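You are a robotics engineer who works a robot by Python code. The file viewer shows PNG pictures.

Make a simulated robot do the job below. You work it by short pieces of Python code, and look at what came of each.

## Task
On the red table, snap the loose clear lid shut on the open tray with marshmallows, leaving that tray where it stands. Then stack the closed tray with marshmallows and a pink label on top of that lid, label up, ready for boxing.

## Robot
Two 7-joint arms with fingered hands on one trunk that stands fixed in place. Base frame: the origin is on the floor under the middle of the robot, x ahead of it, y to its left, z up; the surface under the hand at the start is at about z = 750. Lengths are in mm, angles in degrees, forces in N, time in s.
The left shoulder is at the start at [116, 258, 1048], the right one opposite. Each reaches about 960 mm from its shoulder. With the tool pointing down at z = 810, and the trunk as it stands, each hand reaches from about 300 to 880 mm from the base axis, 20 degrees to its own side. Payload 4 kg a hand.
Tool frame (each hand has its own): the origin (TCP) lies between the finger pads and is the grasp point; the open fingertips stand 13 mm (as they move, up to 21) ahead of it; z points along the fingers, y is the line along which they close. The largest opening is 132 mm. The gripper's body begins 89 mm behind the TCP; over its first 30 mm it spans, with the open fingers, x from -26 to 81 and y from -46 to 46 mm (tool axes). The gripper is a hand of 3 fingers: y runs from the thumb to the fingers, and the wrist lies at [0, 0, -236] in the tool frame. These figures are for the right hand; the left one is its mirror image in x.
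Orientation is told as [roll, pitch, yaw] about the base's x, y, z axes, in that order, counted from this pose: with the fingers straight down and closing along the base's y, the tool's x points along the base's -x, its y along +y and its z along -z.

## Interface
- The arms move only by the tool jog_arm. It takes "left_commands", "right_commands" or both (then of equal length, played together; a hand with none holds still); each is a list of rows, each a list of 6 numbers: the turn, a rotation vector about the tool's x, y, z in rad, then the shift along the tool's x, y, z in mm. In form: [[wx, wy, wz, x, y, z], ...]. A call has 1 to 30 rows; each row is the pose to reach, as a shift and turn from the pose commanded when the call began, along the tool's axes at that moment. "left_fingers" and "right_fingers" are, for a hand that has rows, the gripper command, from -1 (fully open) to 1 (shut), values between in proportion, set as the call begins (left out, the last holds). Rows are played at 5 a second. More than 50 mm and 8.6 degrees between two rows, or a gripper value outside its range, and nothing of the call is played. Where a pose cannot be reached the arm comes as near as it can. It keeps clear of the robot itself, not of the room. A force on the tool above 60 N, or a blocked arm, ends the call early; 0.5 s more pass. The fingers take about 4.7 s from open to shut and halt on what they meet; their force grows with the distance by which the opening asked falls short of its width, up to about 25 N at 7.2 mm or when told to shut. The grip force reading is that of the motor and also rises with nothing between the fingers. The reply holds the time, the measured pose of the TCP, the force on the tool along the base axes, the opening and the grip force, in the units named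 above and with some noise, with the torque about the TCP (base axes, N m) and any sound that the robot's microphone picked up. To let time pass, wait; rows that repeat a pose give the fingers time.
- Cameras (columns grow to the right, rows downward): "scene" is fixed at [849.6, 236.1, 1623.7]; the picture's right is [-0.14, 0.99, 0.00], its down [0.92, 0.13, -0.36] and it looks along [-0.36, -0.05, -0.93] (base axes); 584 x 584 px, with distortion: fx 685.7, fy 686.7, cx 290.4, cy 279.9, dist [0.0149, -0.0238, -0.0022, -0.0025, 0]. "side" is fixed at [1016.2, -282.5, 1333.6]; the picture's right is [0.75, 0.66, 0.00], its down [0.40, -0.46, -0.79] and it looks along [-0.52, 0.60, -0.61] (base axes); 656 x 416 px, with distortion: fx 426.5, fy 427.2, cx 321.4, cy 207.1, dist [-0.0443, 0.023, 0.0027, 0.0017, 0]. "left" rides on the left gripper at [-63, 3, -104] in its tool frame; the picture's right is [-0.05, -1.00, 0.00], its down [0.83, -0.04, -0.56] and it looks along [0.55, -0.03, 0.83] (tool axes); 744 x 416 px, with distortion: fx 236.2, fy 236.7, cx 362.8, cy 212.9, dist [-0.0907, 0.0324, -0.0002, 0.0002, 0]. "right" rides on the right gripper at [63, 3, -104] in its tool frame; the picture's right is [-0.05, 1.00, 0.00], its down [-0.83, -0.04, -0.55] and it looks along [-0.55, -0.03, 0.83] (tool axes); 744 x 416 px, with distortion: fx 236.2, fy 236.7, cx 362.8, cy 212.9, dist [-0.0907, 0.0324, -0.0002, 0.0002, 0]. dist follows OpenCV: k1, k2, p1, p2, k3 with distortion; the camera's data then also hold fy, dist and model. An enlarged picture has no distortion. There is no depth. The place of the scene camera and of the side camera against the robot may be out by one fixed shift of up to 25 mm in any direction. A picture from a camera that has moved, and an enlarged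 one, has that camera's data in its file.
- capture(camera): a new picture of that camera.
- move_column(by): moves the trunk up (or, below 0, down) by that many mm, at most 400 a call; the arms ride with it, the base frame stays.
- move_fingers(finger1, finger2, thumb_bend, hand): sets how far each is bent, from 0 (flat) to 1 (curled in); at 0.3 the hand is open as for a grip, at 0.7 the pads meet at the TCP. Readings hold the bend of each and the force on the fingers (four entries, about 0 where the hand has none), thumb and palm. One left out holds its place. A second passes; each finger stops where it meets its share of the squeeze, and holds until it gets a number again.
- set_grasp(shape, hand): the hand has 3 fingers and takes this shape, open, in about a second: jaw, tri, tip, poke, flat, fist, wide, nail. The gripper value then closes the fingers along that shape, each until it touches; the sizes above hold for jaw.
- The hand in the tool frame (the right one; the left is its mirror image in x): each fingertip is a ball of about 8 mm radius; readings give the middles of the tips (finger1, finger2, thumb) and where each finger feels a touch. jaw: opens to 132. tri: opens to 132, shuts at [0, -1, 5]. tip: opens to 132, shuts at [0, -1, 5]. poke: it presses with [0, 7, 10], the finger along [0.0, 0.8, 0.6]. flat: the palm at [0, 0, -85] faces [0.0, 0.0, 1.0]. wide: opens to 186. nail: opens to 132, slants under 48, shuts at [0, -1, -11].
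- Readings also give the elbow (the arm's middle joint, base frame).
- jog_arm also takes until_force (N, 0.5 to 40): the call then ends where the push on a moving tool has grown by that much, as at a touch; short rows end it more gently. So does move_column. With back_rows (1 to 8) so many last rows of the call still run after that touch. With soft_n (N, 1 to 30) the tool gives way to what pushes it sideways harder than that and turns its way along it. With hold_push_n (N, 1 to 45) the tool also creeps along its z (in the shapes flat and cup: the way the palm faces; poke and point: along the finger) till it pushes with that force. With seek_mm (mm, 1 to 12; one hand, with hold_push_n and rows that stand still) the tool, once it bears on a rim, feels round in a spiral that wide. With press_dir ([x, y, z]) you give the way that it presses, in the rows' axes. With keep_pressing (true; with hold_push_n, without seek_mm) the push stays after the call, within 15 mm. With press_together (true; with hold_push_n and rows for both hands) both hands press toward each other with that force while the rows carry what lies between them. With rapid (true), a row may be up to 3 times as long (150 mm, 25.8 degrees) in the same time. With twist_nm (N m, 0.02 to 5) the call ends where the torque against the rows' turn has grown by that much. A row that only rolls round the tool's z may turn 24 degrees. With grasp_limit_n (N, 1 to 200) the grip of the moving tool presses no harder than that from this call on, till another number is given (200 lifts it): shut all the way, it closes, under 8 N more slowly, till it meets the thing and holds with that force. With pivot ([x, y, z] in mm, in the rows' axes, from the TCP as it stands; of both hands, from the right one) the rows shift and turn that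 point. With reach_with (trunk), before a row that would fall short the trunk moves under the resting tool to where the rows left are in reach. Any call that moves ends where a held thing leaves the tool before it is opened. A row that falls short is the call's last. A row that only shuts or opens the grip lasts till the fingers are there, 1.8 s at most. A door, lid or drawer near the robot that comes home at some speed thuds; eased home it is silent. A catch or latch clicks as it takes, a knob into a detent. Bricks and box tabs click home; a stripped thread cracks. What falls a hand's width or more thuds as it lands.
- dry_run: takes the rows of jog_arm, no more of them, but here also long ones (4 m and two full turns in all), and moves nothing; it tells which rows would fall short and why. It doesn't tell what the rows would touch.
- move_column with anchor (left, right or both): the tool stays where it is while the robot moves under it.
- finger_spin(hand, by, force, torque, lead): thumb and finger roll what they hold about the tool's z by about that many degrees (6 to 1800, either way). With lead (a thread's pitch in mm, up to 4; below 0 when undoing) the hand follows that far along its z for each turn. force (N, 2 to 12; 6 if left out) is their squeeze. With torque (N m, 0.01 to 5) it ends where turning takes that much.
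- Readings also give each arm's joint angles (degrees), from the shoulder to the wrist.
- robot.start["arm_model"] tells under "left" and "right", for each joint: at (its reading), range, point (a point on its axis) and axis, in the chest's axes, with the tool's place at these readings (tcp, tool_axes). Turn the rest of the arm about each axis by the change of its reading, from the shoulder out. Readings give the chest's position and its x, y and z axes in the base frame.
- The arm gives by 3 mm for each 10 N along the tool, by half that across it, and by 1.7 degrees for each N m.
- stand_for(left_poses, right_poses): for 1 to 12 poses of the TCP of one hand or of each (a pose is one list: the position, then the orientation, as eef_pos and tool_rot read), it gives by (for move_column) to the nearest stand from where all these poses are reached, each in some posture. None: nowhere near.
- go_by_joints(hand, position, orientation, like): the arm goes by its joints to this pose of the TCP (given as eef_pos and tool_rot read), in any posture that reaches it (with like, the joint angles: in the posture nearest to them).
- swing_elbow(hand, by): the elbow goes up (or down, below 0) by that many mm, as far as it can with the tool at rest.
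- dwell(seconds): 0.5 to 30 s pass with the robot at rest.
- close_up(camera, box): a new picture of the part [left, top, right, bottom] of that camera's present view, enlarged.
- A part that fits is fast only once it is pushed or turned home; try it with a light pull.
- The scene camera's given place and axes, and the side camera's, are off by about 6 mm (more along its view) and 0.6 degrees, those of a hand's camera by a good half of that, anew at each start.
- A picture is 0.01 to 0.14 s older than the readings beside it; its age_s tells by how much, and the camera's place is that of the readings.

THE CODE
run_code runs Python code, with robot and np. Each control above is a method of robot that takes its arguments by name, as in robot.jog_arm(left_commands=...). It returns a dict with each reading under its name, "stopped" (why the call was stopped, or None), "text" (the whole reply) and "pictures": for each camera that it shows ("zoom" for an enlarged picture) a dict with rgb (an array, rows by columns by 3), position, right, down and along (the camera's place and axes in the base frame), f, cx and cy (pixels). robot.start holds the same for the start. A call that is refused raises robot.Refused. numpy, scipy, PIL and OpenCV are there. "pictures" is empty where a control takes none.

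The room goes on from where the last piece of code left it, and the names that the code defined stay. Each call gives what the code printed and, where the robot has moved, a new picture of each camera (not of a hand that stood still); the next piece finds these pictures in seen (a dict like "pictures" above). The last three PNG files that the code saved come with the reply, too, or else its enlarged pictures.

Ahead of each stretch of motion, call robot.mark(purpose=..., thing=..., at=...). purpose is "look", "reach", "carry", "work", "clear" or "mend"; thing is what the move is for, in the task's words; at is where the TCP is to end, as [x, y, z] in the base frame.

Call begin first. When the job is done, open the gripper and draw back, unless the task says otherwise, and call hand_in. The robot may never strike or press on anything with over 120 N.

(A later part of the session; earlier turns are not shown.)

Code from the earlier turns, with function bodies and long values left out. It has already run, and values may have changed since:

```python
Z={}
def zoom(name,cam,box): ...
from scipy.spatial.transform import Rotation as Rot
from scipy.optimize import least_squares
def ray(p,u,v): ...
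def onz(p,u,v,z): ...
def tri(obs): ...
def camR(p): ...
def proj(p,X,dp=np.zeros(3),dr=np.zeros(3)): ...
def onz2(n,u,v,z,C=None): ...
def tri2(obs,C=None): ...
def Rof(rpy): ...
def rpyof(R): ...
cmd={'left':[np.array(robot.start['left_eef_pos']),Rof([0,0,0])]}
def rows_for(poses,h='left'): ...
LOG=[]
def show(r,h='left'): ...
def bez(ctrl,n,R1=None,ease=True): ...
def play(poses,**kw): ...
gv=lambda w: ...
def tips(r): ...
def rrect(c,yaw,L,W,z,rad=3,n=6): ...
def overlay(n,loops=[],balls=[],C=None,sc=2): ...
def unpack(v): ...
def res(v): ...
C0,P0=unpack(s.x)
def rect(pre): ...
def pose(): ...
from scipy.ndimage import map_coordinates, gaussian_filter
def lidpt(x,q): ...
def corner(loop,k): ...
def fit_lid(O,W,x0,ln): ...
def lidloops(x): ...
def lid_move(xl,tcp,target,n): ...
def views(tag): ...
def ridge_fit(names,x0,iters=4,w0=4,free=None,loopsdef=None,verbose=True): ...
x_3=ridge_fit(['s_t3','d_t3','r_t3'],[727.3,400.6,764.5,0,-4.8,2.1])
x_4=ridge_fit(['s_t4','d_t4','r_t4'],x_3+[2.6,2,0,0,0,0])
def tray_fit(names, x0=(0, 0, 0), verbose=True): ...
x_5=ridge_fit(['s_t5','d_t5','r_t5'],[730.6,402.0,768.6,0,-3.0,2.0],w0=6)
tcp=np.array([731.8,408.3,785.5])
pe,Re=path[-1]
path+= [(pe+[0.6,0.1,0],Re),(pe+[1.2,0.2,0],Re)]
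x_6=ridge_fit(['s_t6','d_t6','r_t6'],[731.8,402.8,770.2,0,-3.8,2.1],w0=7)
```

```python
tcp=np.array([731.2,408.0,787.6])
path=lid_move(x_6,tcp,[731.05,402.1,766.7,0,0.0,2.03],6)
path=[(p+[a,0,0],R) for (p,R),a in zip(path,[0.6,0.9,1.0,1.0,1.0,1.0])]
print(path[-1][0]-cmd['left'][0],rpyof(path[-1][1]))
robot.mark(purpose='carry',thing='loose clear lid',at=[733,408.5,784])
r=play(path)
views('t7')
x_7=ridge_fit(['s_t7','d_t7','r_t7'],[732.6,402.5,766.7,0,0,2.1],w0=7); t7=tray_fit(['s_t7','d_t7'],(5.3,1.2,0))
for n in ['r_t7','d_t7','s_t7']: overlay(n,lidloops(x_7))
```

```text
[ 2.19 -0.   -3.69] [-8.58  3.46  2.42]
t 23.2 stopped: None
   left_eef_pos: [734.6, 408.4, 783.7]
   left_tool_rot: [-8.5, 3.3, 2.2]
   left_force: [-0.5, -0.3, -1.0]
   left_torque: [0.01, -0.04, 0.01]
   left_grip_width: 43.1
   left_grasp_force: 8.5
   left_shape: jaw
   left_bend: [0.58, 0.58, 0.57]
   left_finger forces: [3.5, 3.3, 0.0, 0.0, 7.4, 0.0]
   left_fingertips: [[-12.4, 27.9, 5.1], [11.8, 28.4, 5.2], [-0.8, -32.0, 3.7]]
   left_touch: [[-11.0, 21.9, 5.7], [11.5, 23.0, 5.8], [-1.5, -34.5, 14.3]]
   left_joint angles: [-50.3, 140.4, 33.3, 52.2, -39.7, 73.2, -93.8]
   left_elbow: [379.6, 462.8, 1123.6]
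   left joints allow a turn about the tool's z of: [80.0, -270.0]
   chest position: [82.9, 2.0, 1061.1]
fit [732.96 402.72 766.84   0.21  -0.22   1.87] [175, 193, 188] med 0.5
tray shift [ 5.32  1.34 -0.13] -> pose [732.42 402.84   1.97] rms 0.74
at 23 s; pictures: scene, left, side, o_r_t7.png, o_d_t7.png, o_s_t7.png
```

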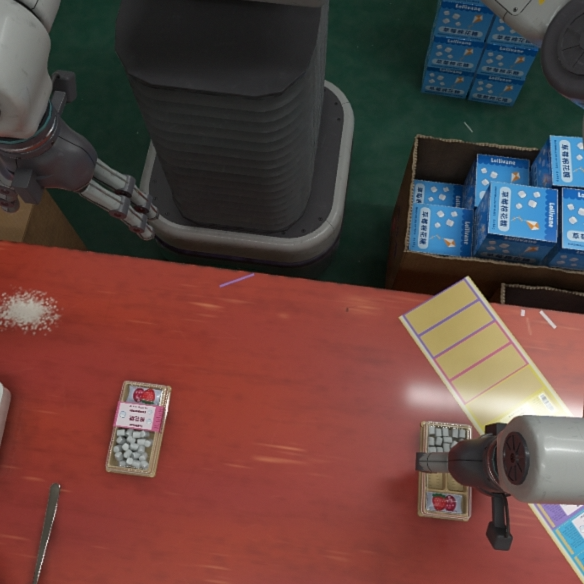

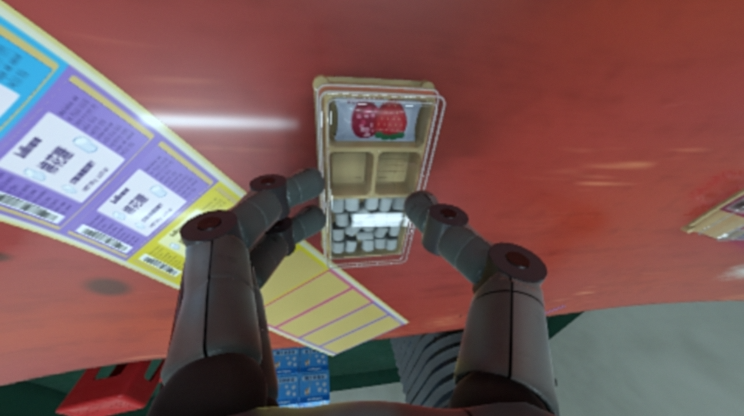

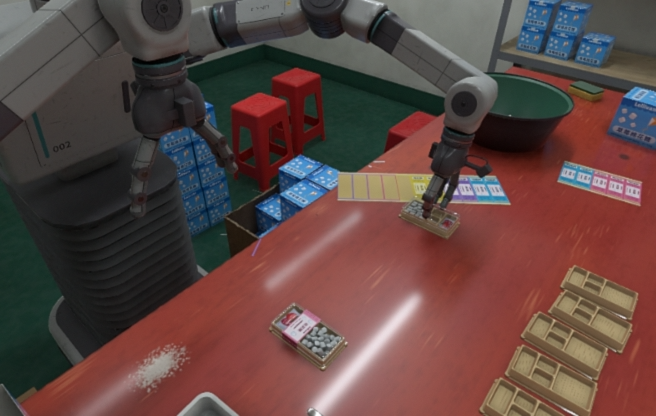

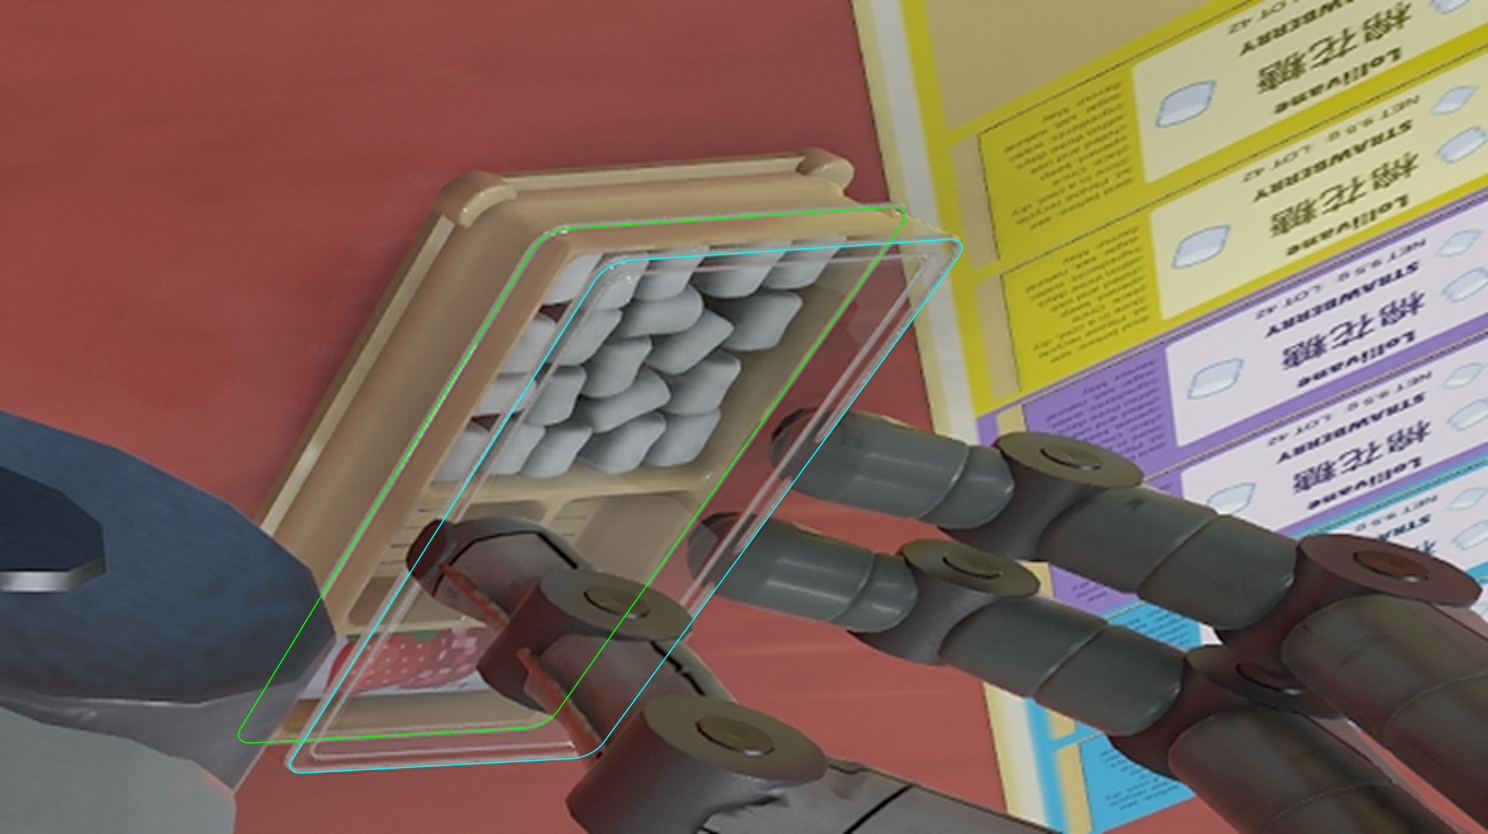

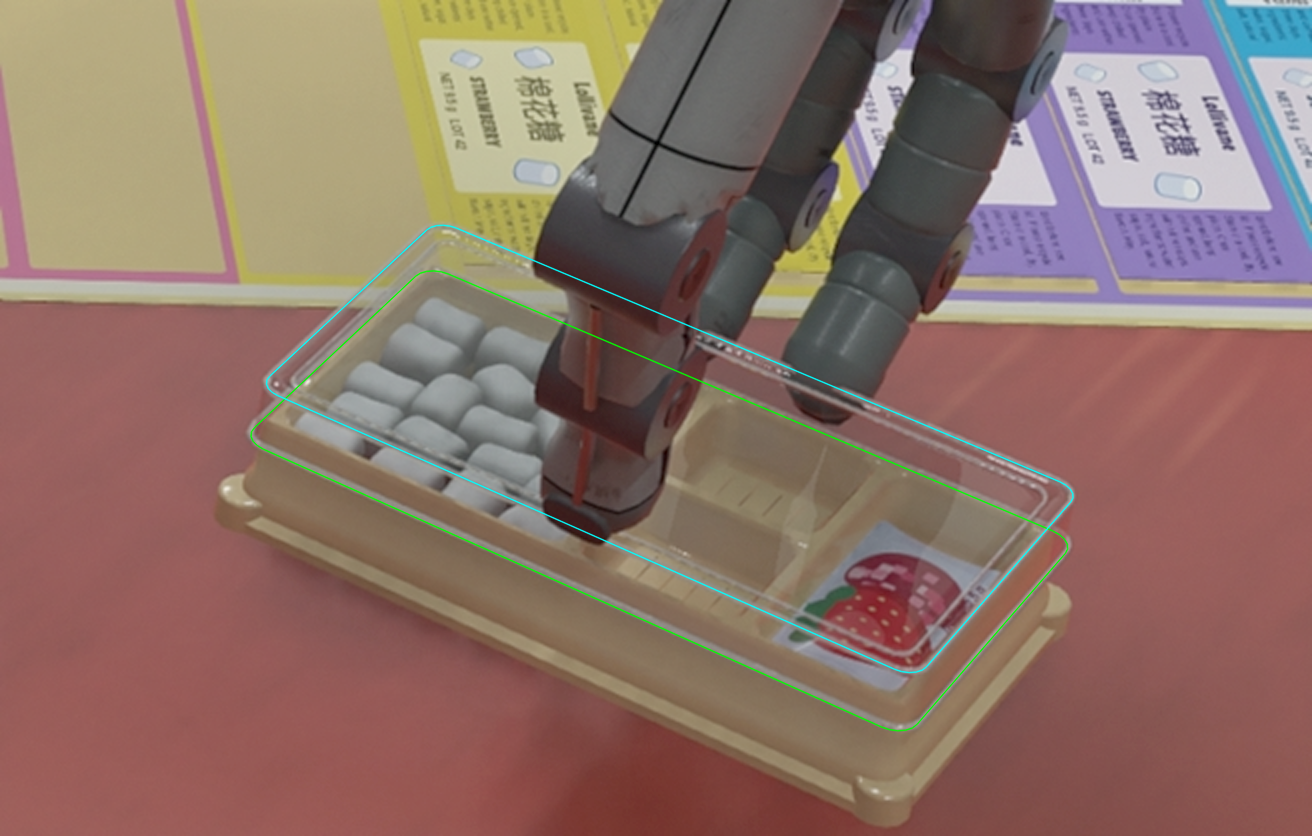

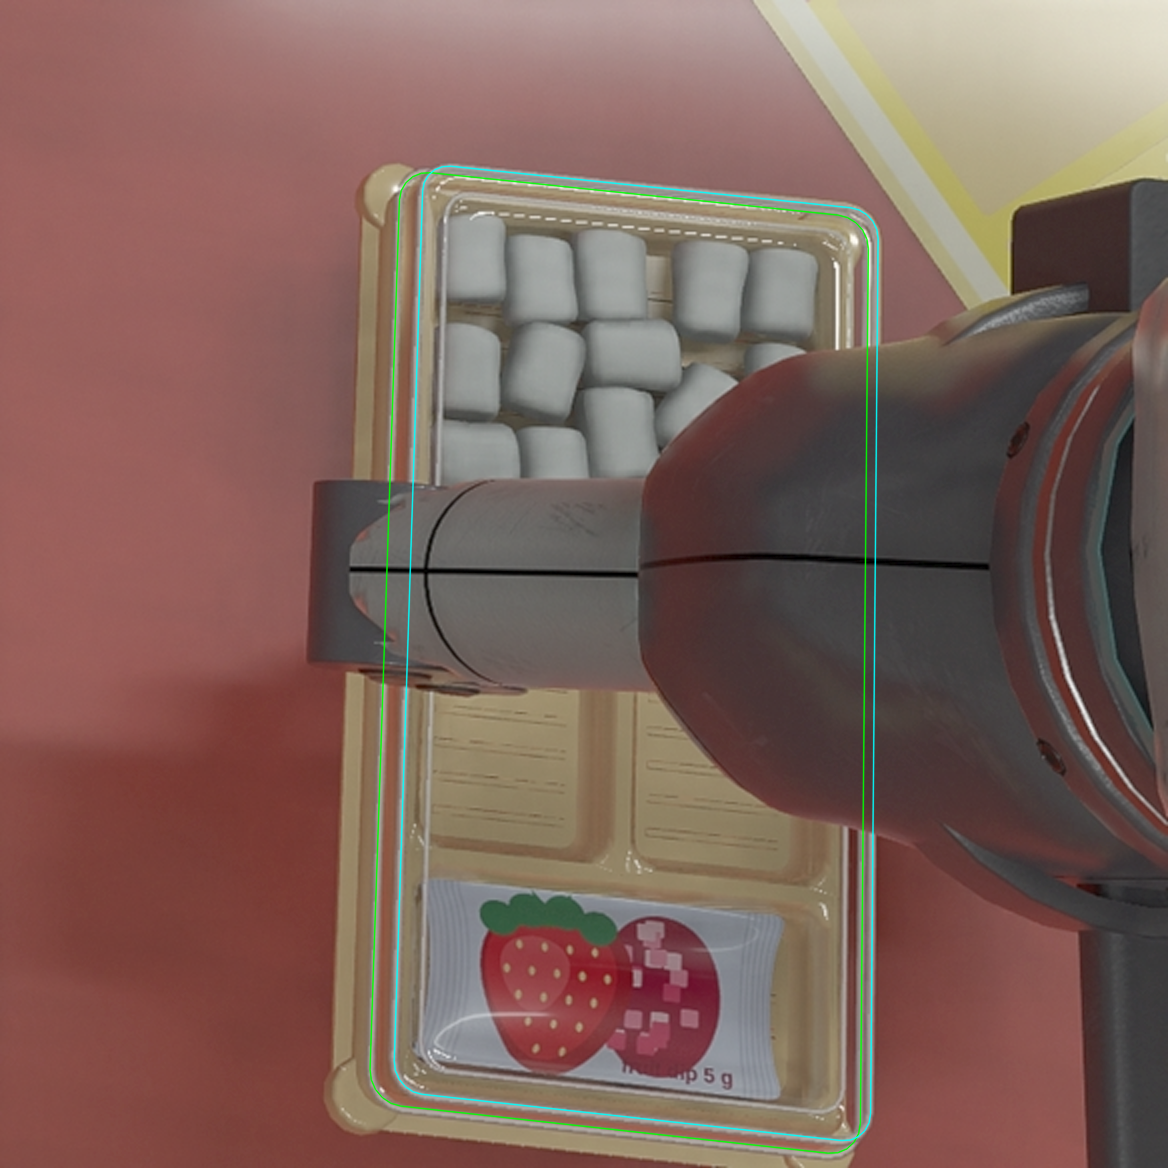

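```python
p0,Rc=cmd['left']; p0=p0.copy()
steps=[(-1.5,-0.3,-0.4),(-3.8,-0.8,-1.0),(-5.6,-1.1,-1.7),(-6.2,-1.2,-2.6)]+[(-6.2,-1.2,-z) for z in np.arange(3.6,11,1.0)]
robot.mark(purpose='carry',thing='loose clear lid',at=[728.5,407,777.5])
r=play([(p0+s,Rc) for s in steps],until_force=4)
views('t8')
x_8=ridge_fit(['s_t8','d_t8','r_t8'],[727.3,401.3,766.84+r['left_eef_pos'][2]-783.9,0,0,2.0],w0=7); t8=tray_fit(['s_t8','d_t8'],(0.5,0,0))
for n in ['r_t8','d_t8','s_t8']: overlay(n,lidloops(x_8))
```

```text
t 25.9 stopped: stopped in row 11 (left hand): the force on the tool changed by as much as was asked; the commanded pose now lies on the row's line, as far along as the tool got
   left_eef_pos: [728.2, 406.1, 777.1]
   left_tool_rot: [-8.7, 3.4, 2.4]
   left_force: [0.4, 0.0, 0.5]
   left_torque: [-0.03, -0.05, 0.03]
   left_grip_width: 43.1
   left_grasp_force: 7.8
   left_shape: jaw
   left_bend: [0.58, 0.58, 0.57]
   left_finger forces: [3.5, 3.2, 0.0, 0.1, 7.5, 0.0]
   left_fingertips: [[-12.4, 27.9, 5.1], [11.8, 28.4, 5.2], [-0.8, -32.0, 3.7]]
   left_touch: [[-10.9, 21.9, 6.1], [12.2, 23.6, 6.3], [-0.9, -34.1, 13.2]]
   left_joint angles: [-49.6, 139.4, 32.9, 54.8, -40.4, 71.7, -92.9]
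   left_elbow: [374.2, 465.4, 1128.2]
   left joints allow a turn about the tool's z of: [80.0, -270.0]
   chest position: [82.7, 1.9, 1061.1]
   heard: snap
   stopped in row 11 (left hand): the force on the tool changed by as much as was asked; the commanded pose now lies on the row's line, as far along as the tool got
fit [725.99 400.08 760.39  -0.07  -0.11   1.94] [173, 161, 148] med 0.51
tray shift [-1.28 -1.08 -0.13] -> pose [725.82 400.42   1.97] rms 0.43
at 26 s; pictures: scene, left, side, o_r_t8.png, o_d_t8.png, o_s_t8.png
```

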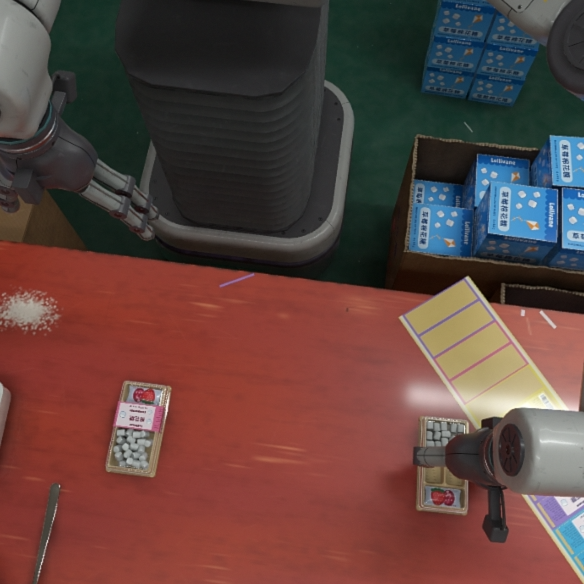

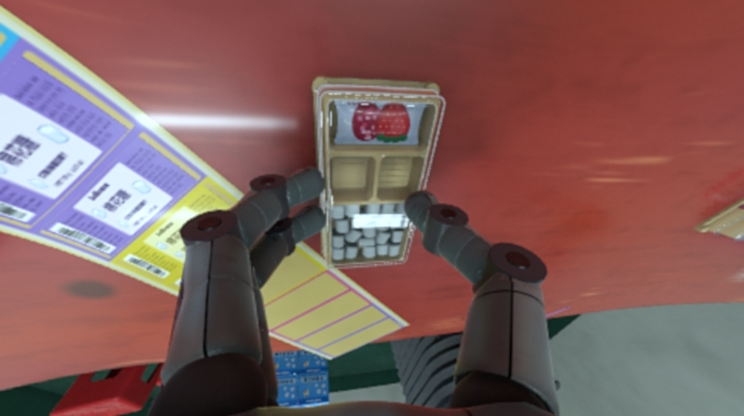

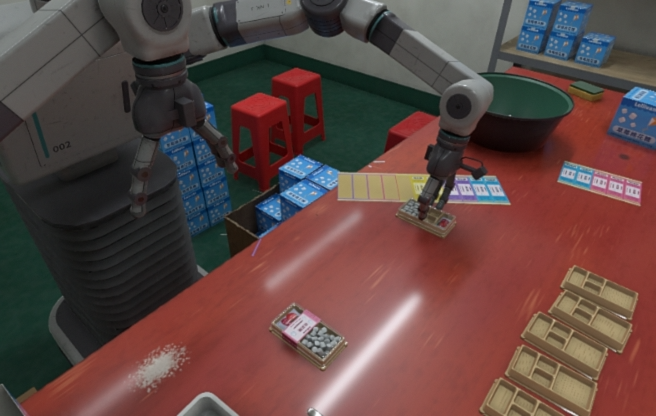

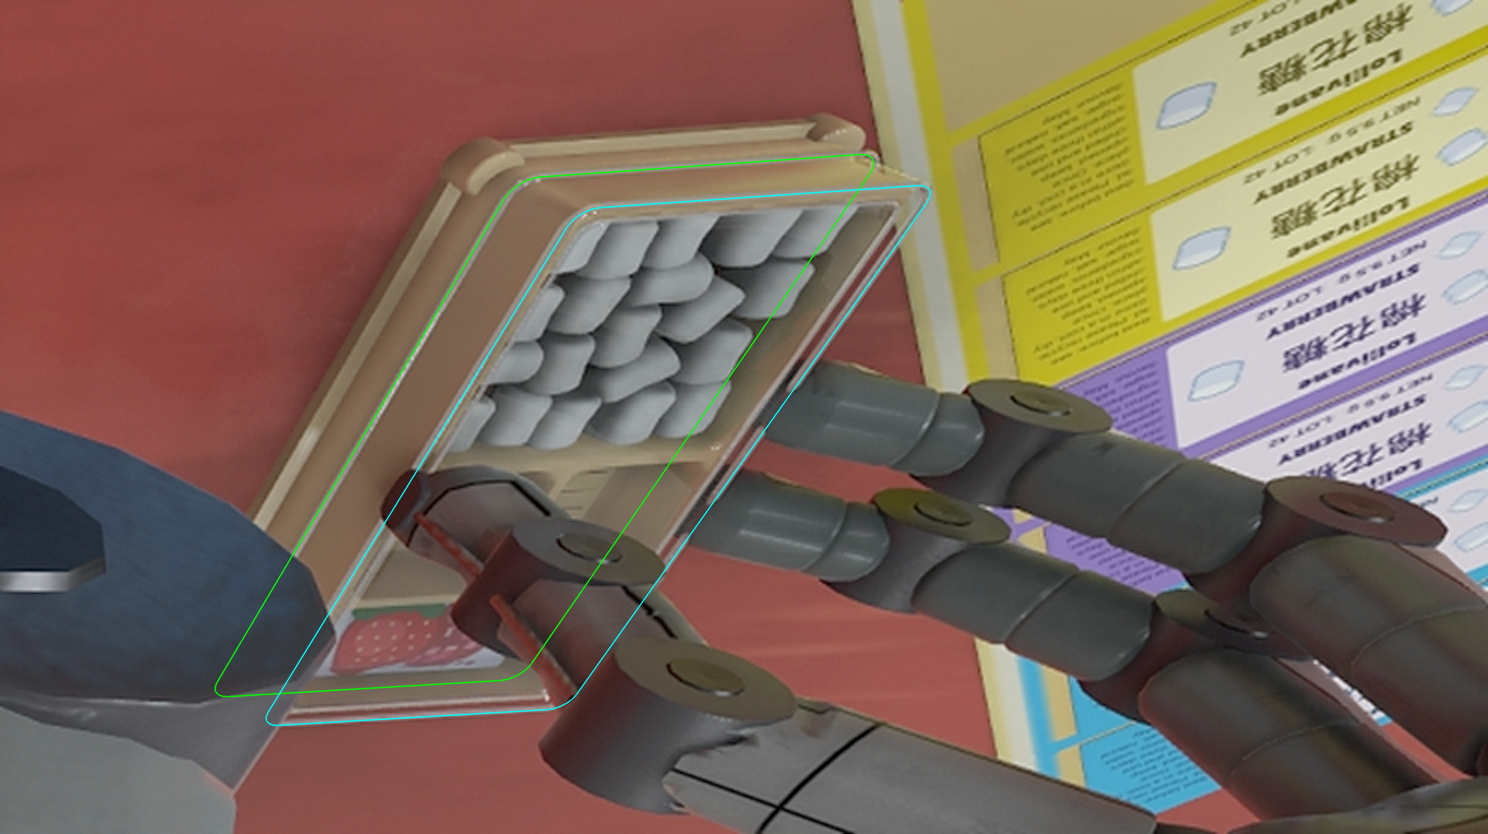

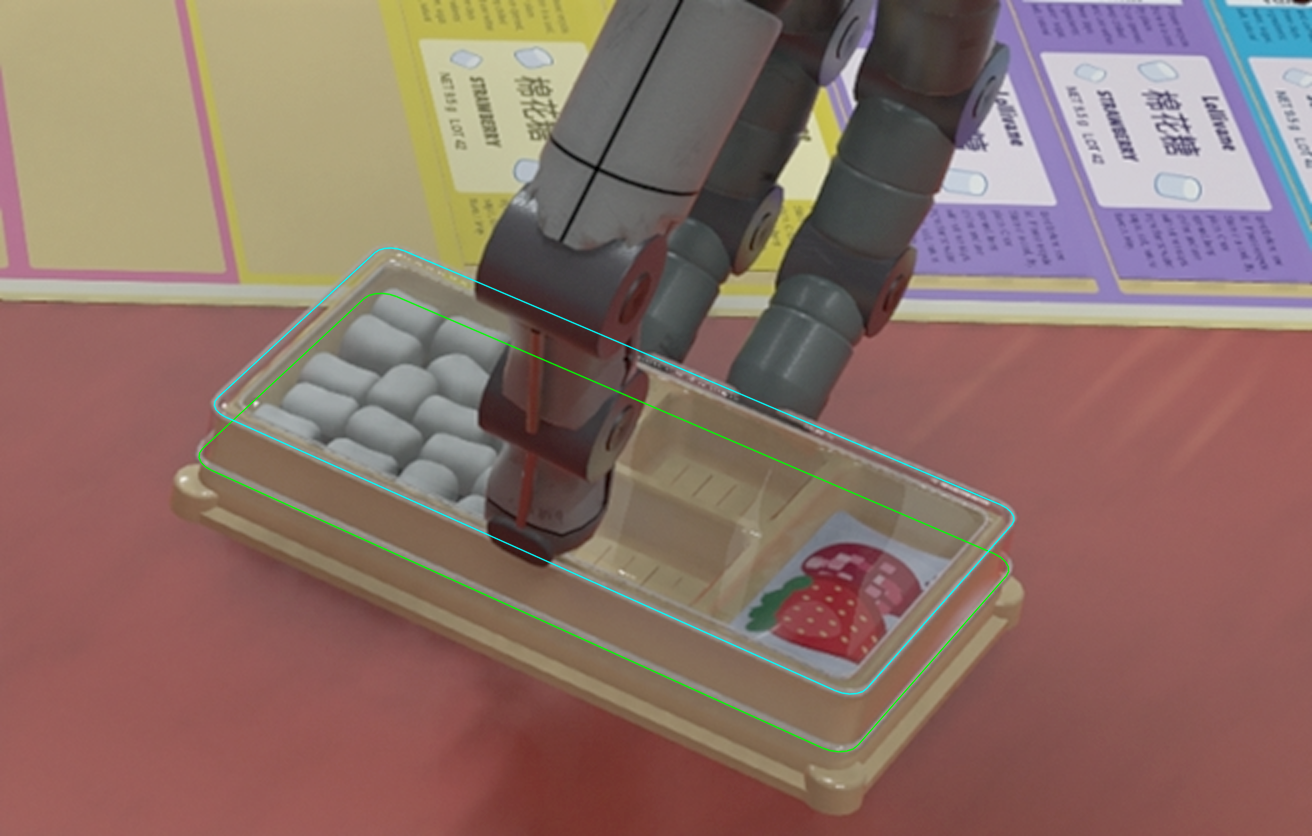

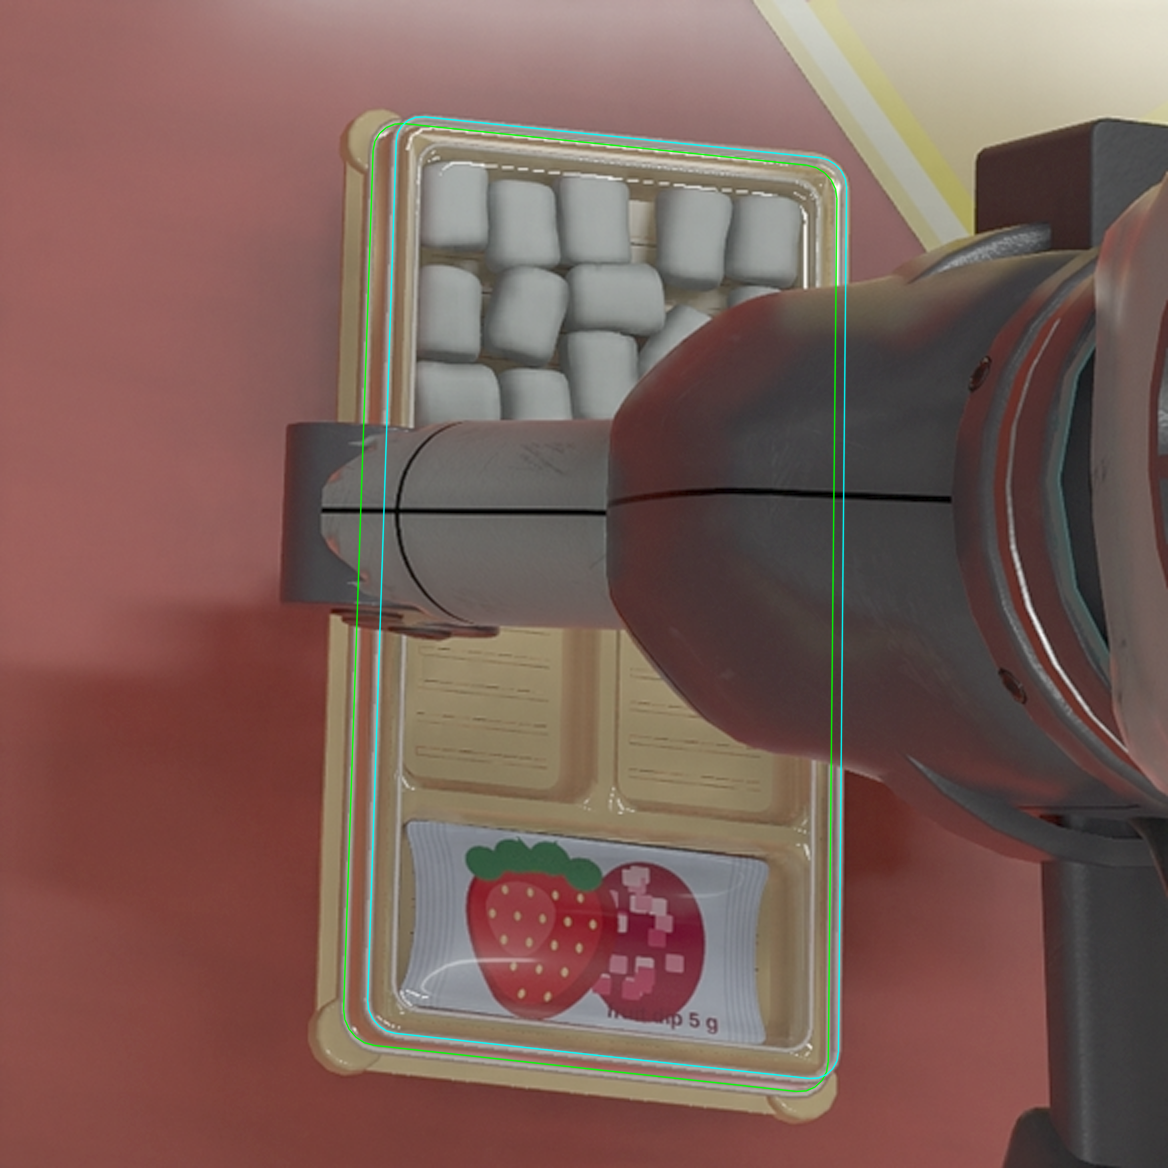

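```python
p0,Rc=cmd['left']; p0=p0.copy()
robot.mark(purpose='work',thing='clear lid',at=[728,406.5,780])
r=play([(p0+[0,0,z],Rc) for z in (1,2.2,3)])
views('t9')
x_9=ridge_fit(['s_t9','d_t9','r_t9'],x_8+[0.3,0.5,2.6,0,0,0],w0=7)
for n in ['r_t9','d_t9']: overlay(n,lidloops(x_8))
```

```text
t 27.0 stopped: None
   left_eef_pos: [728.9, 405.9, 780.4]
   left_tool_rot: [-8.6, 3.4, 2.4]
   left_force: [0.4, -0.2, 0.5]
   left_torque: [0.02, 0.01, -0.01]
   left_grip_width: 43.1
   left_grasp_force: 7.7
   left_shape: jaw
   left_bend: [0.58, 0.58, 0.57]
   left_finger forces: [3.5, 3.3, 0.1, 0.0, 7.3, 0.0]
   left_fingertips: [[-12.4, 27.9, 5.1], [11.8, 28.4, 5.2], [-0.8, -32.0, 3.7]]
   left_touch: [[-11.2, 21.6, 5.7], [12.4, 23.0, 5.8], [-1.8, -34.3, 13.5]]
   left_joint angles: [-49.4, 139.4, 32.8, 54.6, -40.3, 72.0, -92.9]
   left_elbow: [373.2, 465.4, 1125.9]
   left joints allow a turn about the tool's z of: [80.0, -270.0]
   chest position: [82.8, 1.9, 1061.1]
fit [726.49 401.01 763.02  -0.04   0.23   1.95] [169, 161, 146] med 0.51
at 27 s; pictures: scene, side, s_t9.png, o_r_t9.png, o_d_t9.png
```

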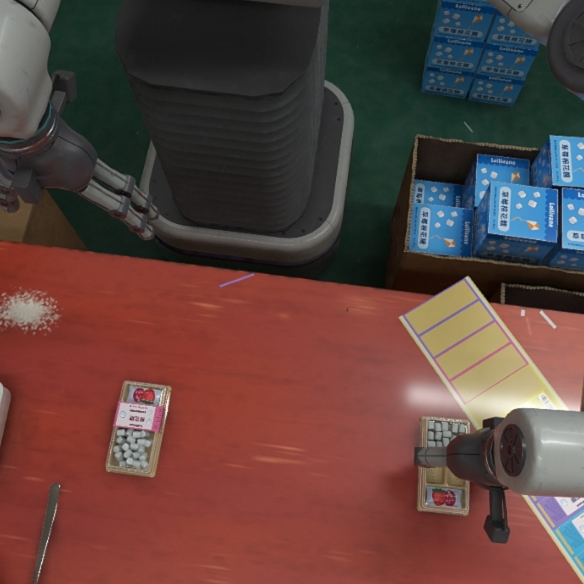

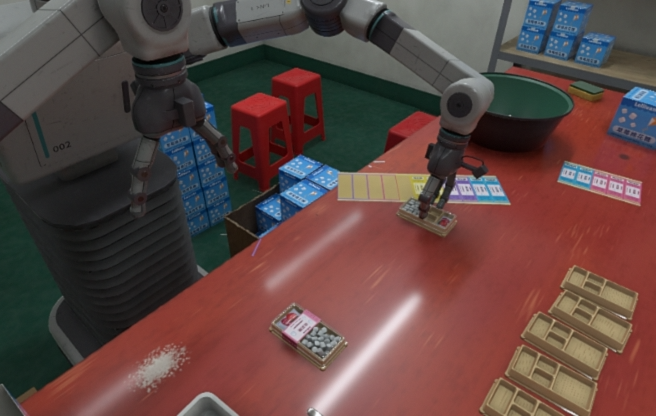

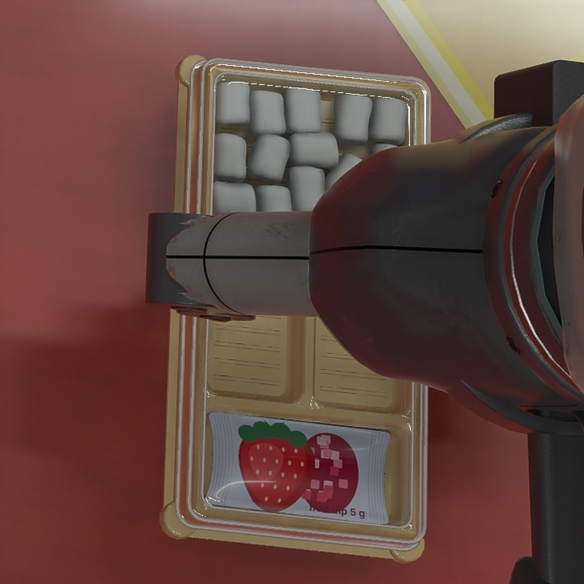

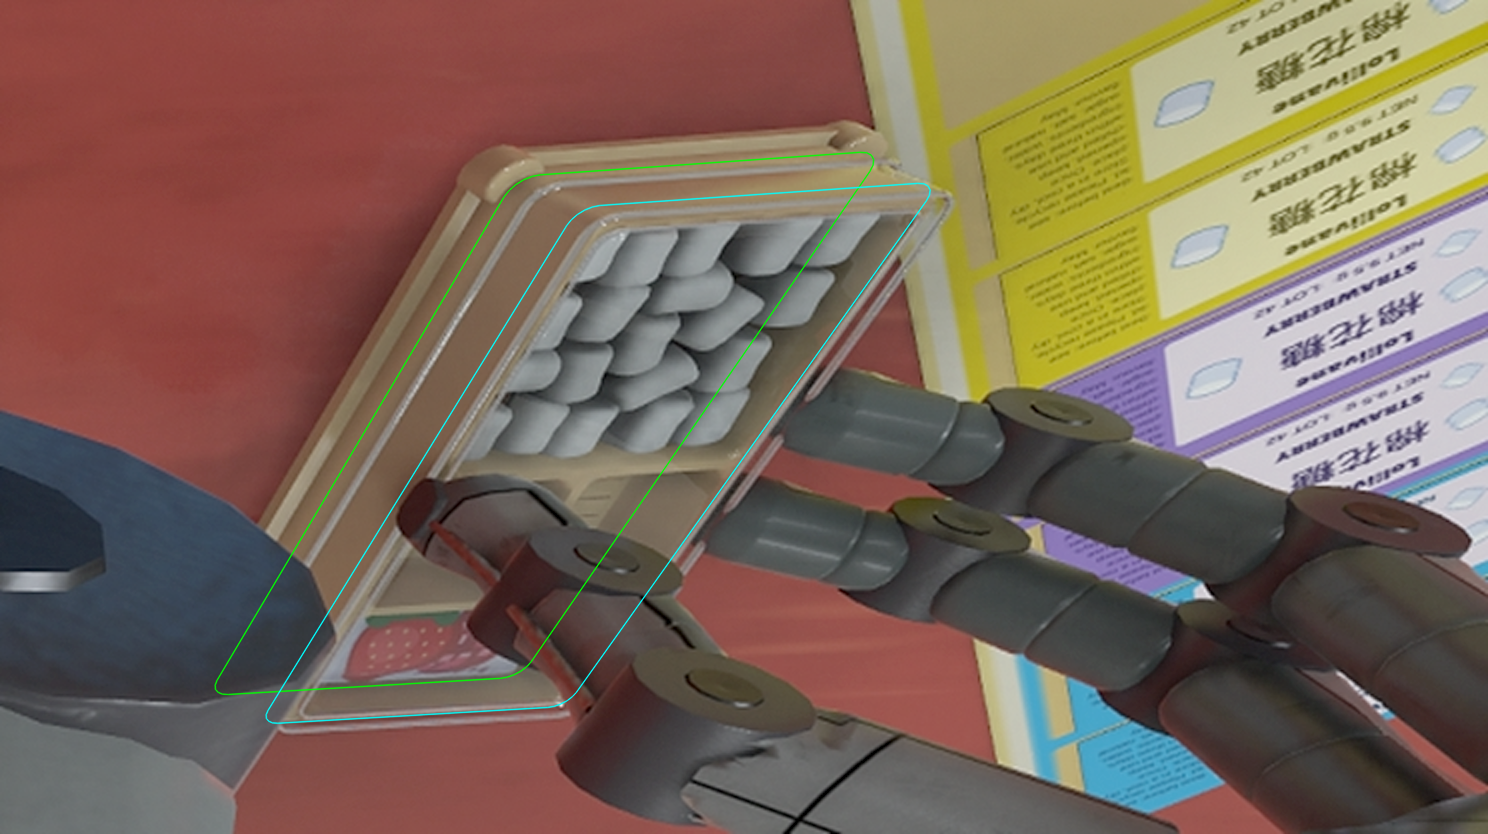

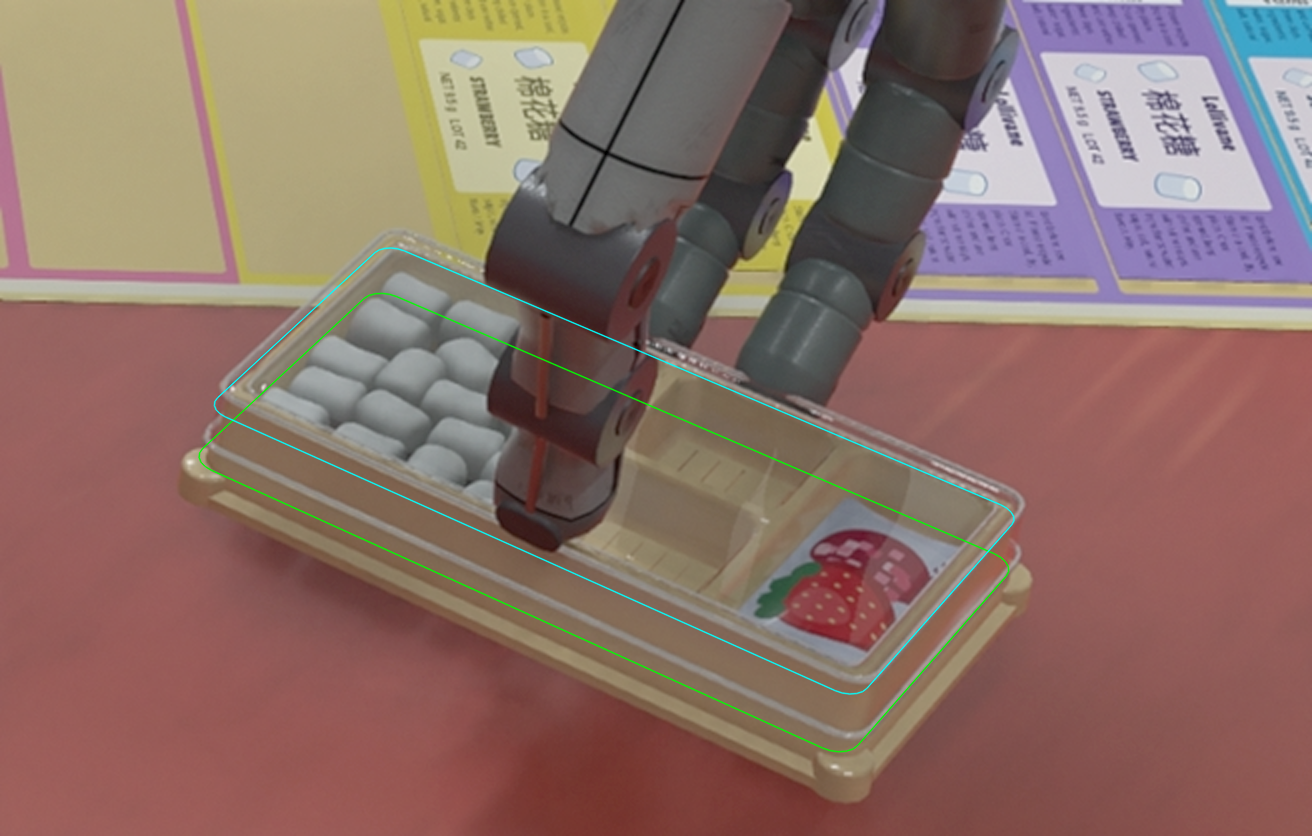

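```python
AM=robot.start['arm_model']
def fk(h,q,r=None):
    r=r or LOG[-1]; m=AM[h]; cp=np.array(r['chest position']); CA=np.array(r['chest axes']).T
    R=np.eye(3); t=np.zeros(3); pts=[]
    for i in range(7):
        p=np.array(m['point'][i]); pts.append(R@p+t)
        Ri=Rot.from_rotvec(np.radians(q[i]-m['at'][i])*np.array(m['axis'][i])).as_matrix()
        t=t+R@(p-Ri@p); R=R@Ri
    pts.append(R@np.array(m['tcp'])+t)
    return np.array(pts)@CA.T+cp, CA@R@np.array(m['tool_axes']).T
q=np.array(LOG[-1]['left_joint angles']); pts,Rq=fk('left',q); print(pts,rpyof(Rq))
ptr,_=fk('right',LOG[-1]['right_joint angles']); print(ptr)
def ik(q,p,R):
    q=q.copy(); lo,hi=np.array(AM['left']['range']).T
    def e(q):
        pts,Rq=fk('left',q); return np.r_[pts[-1]-p,300*Rot.from_matrix(Rq@R.T).as_rotvec()]
    return least_squares(lambda v:np.r_[e(v),0.05*(v-q)],np.clip(q,lo+.1,hi-.1),bounds=(lo,hi)).x
p0=cmd['left'][0]
path=bez([p0+[0,0,75],[733.6,12,860],[733.6,12.3,800]],18,Rof([0,0,1]))
def segd(a,b,c,d):
    s=np.linspace(0,1,60)[:,None]; A=a+s*(b-a); B=c+s*(d-c); return np.linalg.norm(A[:,None]-B[None],axis=2).min()
rt=np.array([554,-42.5,998.])
for p,R in path:
    q=ik(q,p,R); pts,_=fk('left',q)
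    print(p,q.round(0),'elbow',pts[3].round(0),'d finger',segd(pts[4],pts[5],rt+[0,75,0],rt+[0,60,70]).round(0),'d body',segd(pts[4],pts[5],rt+[0,0,90],ptr[5]).round(0))
print(pts)
print(robot.dry_run(left_commands=rows_for(path+[(np.array([733.6,12.3,768.5]),Rof([0,0,1]))]))['text'])
```

```text
[[ 116.03  185.09 1049.59]
 [ 116.01  258.59 1049.57]
 [ 187.76  324.92 1078.5 ]
 [ 375.37  466.71 1125.49]
 [ 492.66  495.91 1101.29]
 [ 734.88  442.46 1018.69]
 [ 732.31  434.01  964.34]
 [ 723.73  406.46  785.28]] [-8.61  3.13  2.5 ]
[[ 116.06 -184.21 1049.49]
 [ 116.03 -257.81 1049.49]
 [ 208.8  -299.89 1052.1 ]
 [ 436.46 -372.45 1072.6 ]
 [ 472.49 -268.77 1128.77]
 [ 548.72  -43.07 1236.66]
 [ 548.8   -43.18 1181.64]
 [ 549.27  -43.24 1000.3 ]]
[728.2  405.85 783.33] [-51. 140.  33.  53. -40.  73. -94.] elbow [ 380.  462. 1122.] d finger 441.0 d body 514.0
[728.25 402.41 792.23] [-49. 141.  33.  53. -40.  73. -93.] elbow [ 379.  461. 1127.] d finger 439.0 d body 510.0
[728.4  391.46 803.35] [-48. 141.  33.  55. -40.  73. -91.] elbow [ 379.  459. 1135.] d finger 430.0 d body 499.0
[728.66 372.84 813.62] [-46. 142.  33.  57. -41.  73. -89.] elbow [ 380.  454. 1143.] d finger 415.0 d body 482.0
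[729.   348.07 822.3 ] [-45. 144.  33.  59. -41.  73. -86.] elbow [ 382.  445. 1152.] d finger 394.0 d body 458.0
[729.4  318.47 829.31] [-44. 146.  34.  61. -41.  72. -82.] elbow [ 387.  434. 1160.] d finger 368.0 d body 430.0
[729.86 285.24 834.69] [-45. 147.  39.  61. -46.  73. -77.] elbow [ 393.  427. 1157.] d finger 340.0 d body 398.0
[730.35 249.56 838.43] [-50. 147.  51.  61. -55.  77. -71.] elbow [ 401.  423. 1138.] d finger 309.0 d body 363.0
[730.85 212.62 840.56] [-61. 147.  73.  60. -72.  85. -64.] elbow [ 414.  418. 1096.] d finger 279.0 d body 329.0
[731.36 175.62 841.08] [-66. 147.  84.  63. -81.  87. -58.] elbow [ 417.  417. 1074.] d finger 247.0 d body 296.0
[731.85 139.76 840.01] [-66. 147.  84.  68. -81.  84. -54.] elbow [ 417.  417. 1075.] d finger 219.0 d body 267.0
[732.31 106.2  837.37] [-66. 147.  84.  72. -82.  82. -50.] elbow [ 417.  417. 1074.] d finger 194.0 d body 244.0
[732.72  76.07 833.18] [-66. 147.  84.  75. -83.  79. -48.] elbow [ 417.  417. 1074.] d finger 174.0 d body 225.0
[733.08  50.45 827.43] [-66. 147.  83.  77. -83.  77. -45.] elbow [ 417.  417. 1074.] d finger 159.0 d body 211.0
[733.35  30.47 820.11] [-66. 147.  83.  79. -83.  75. -44.] elbow [ 417.  417. 1074.] d finger 147.0 d body 202.0
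[733.53  17.51 811.38] [-66. 147.  82.  80. -83.  73. -43.] elbow [ 417.  417. 1073.] d finger 139.0 d body 197.0
[733.59  12.67 803.21] [-66. 147.  81.  80. -83.  72. -43.] elbow [ 417.  418. 1073.] d finger 136.0 d body 196.0
[733.6  12.3 800. ] [-66. 147.  80.  80. -83.  71. -42.] elbow [ 417.  418. 1072.] d finger 135.0 d body 197.0
[[ 116.03  185.09 1049.59]
 [ 116.    258.59 1049.58]
 [ 201.08  314.11 1057.55]
 [ 416.91  417.58 1072.36]
 [ 521.19  352.47 1063.24]
 [ 646.37  124.27 1038.71]
 [ 653.84  114.53  985.03]
 [ 678.59   82.71  808.2 ]]
left hand would fall short: row 10, 11, 12, 13, 14, 15, 16, 17, 18, 19 (row 10: joint 1, 2 at its end (1 is at the shoulder); short by 30.0 mm and 1.0 degrees; another posture of the arm reaches the last pose; with reach_with the robot looks for a place from which the rows are in reach)
left fingertips at the last pose, as now bent (base frame): [[744.0, 40.0, 765.0], [720.0, 41.0, 765.0], [734.0, -19.0, 766.0]]
at 27 s; pictures: scene, side
```

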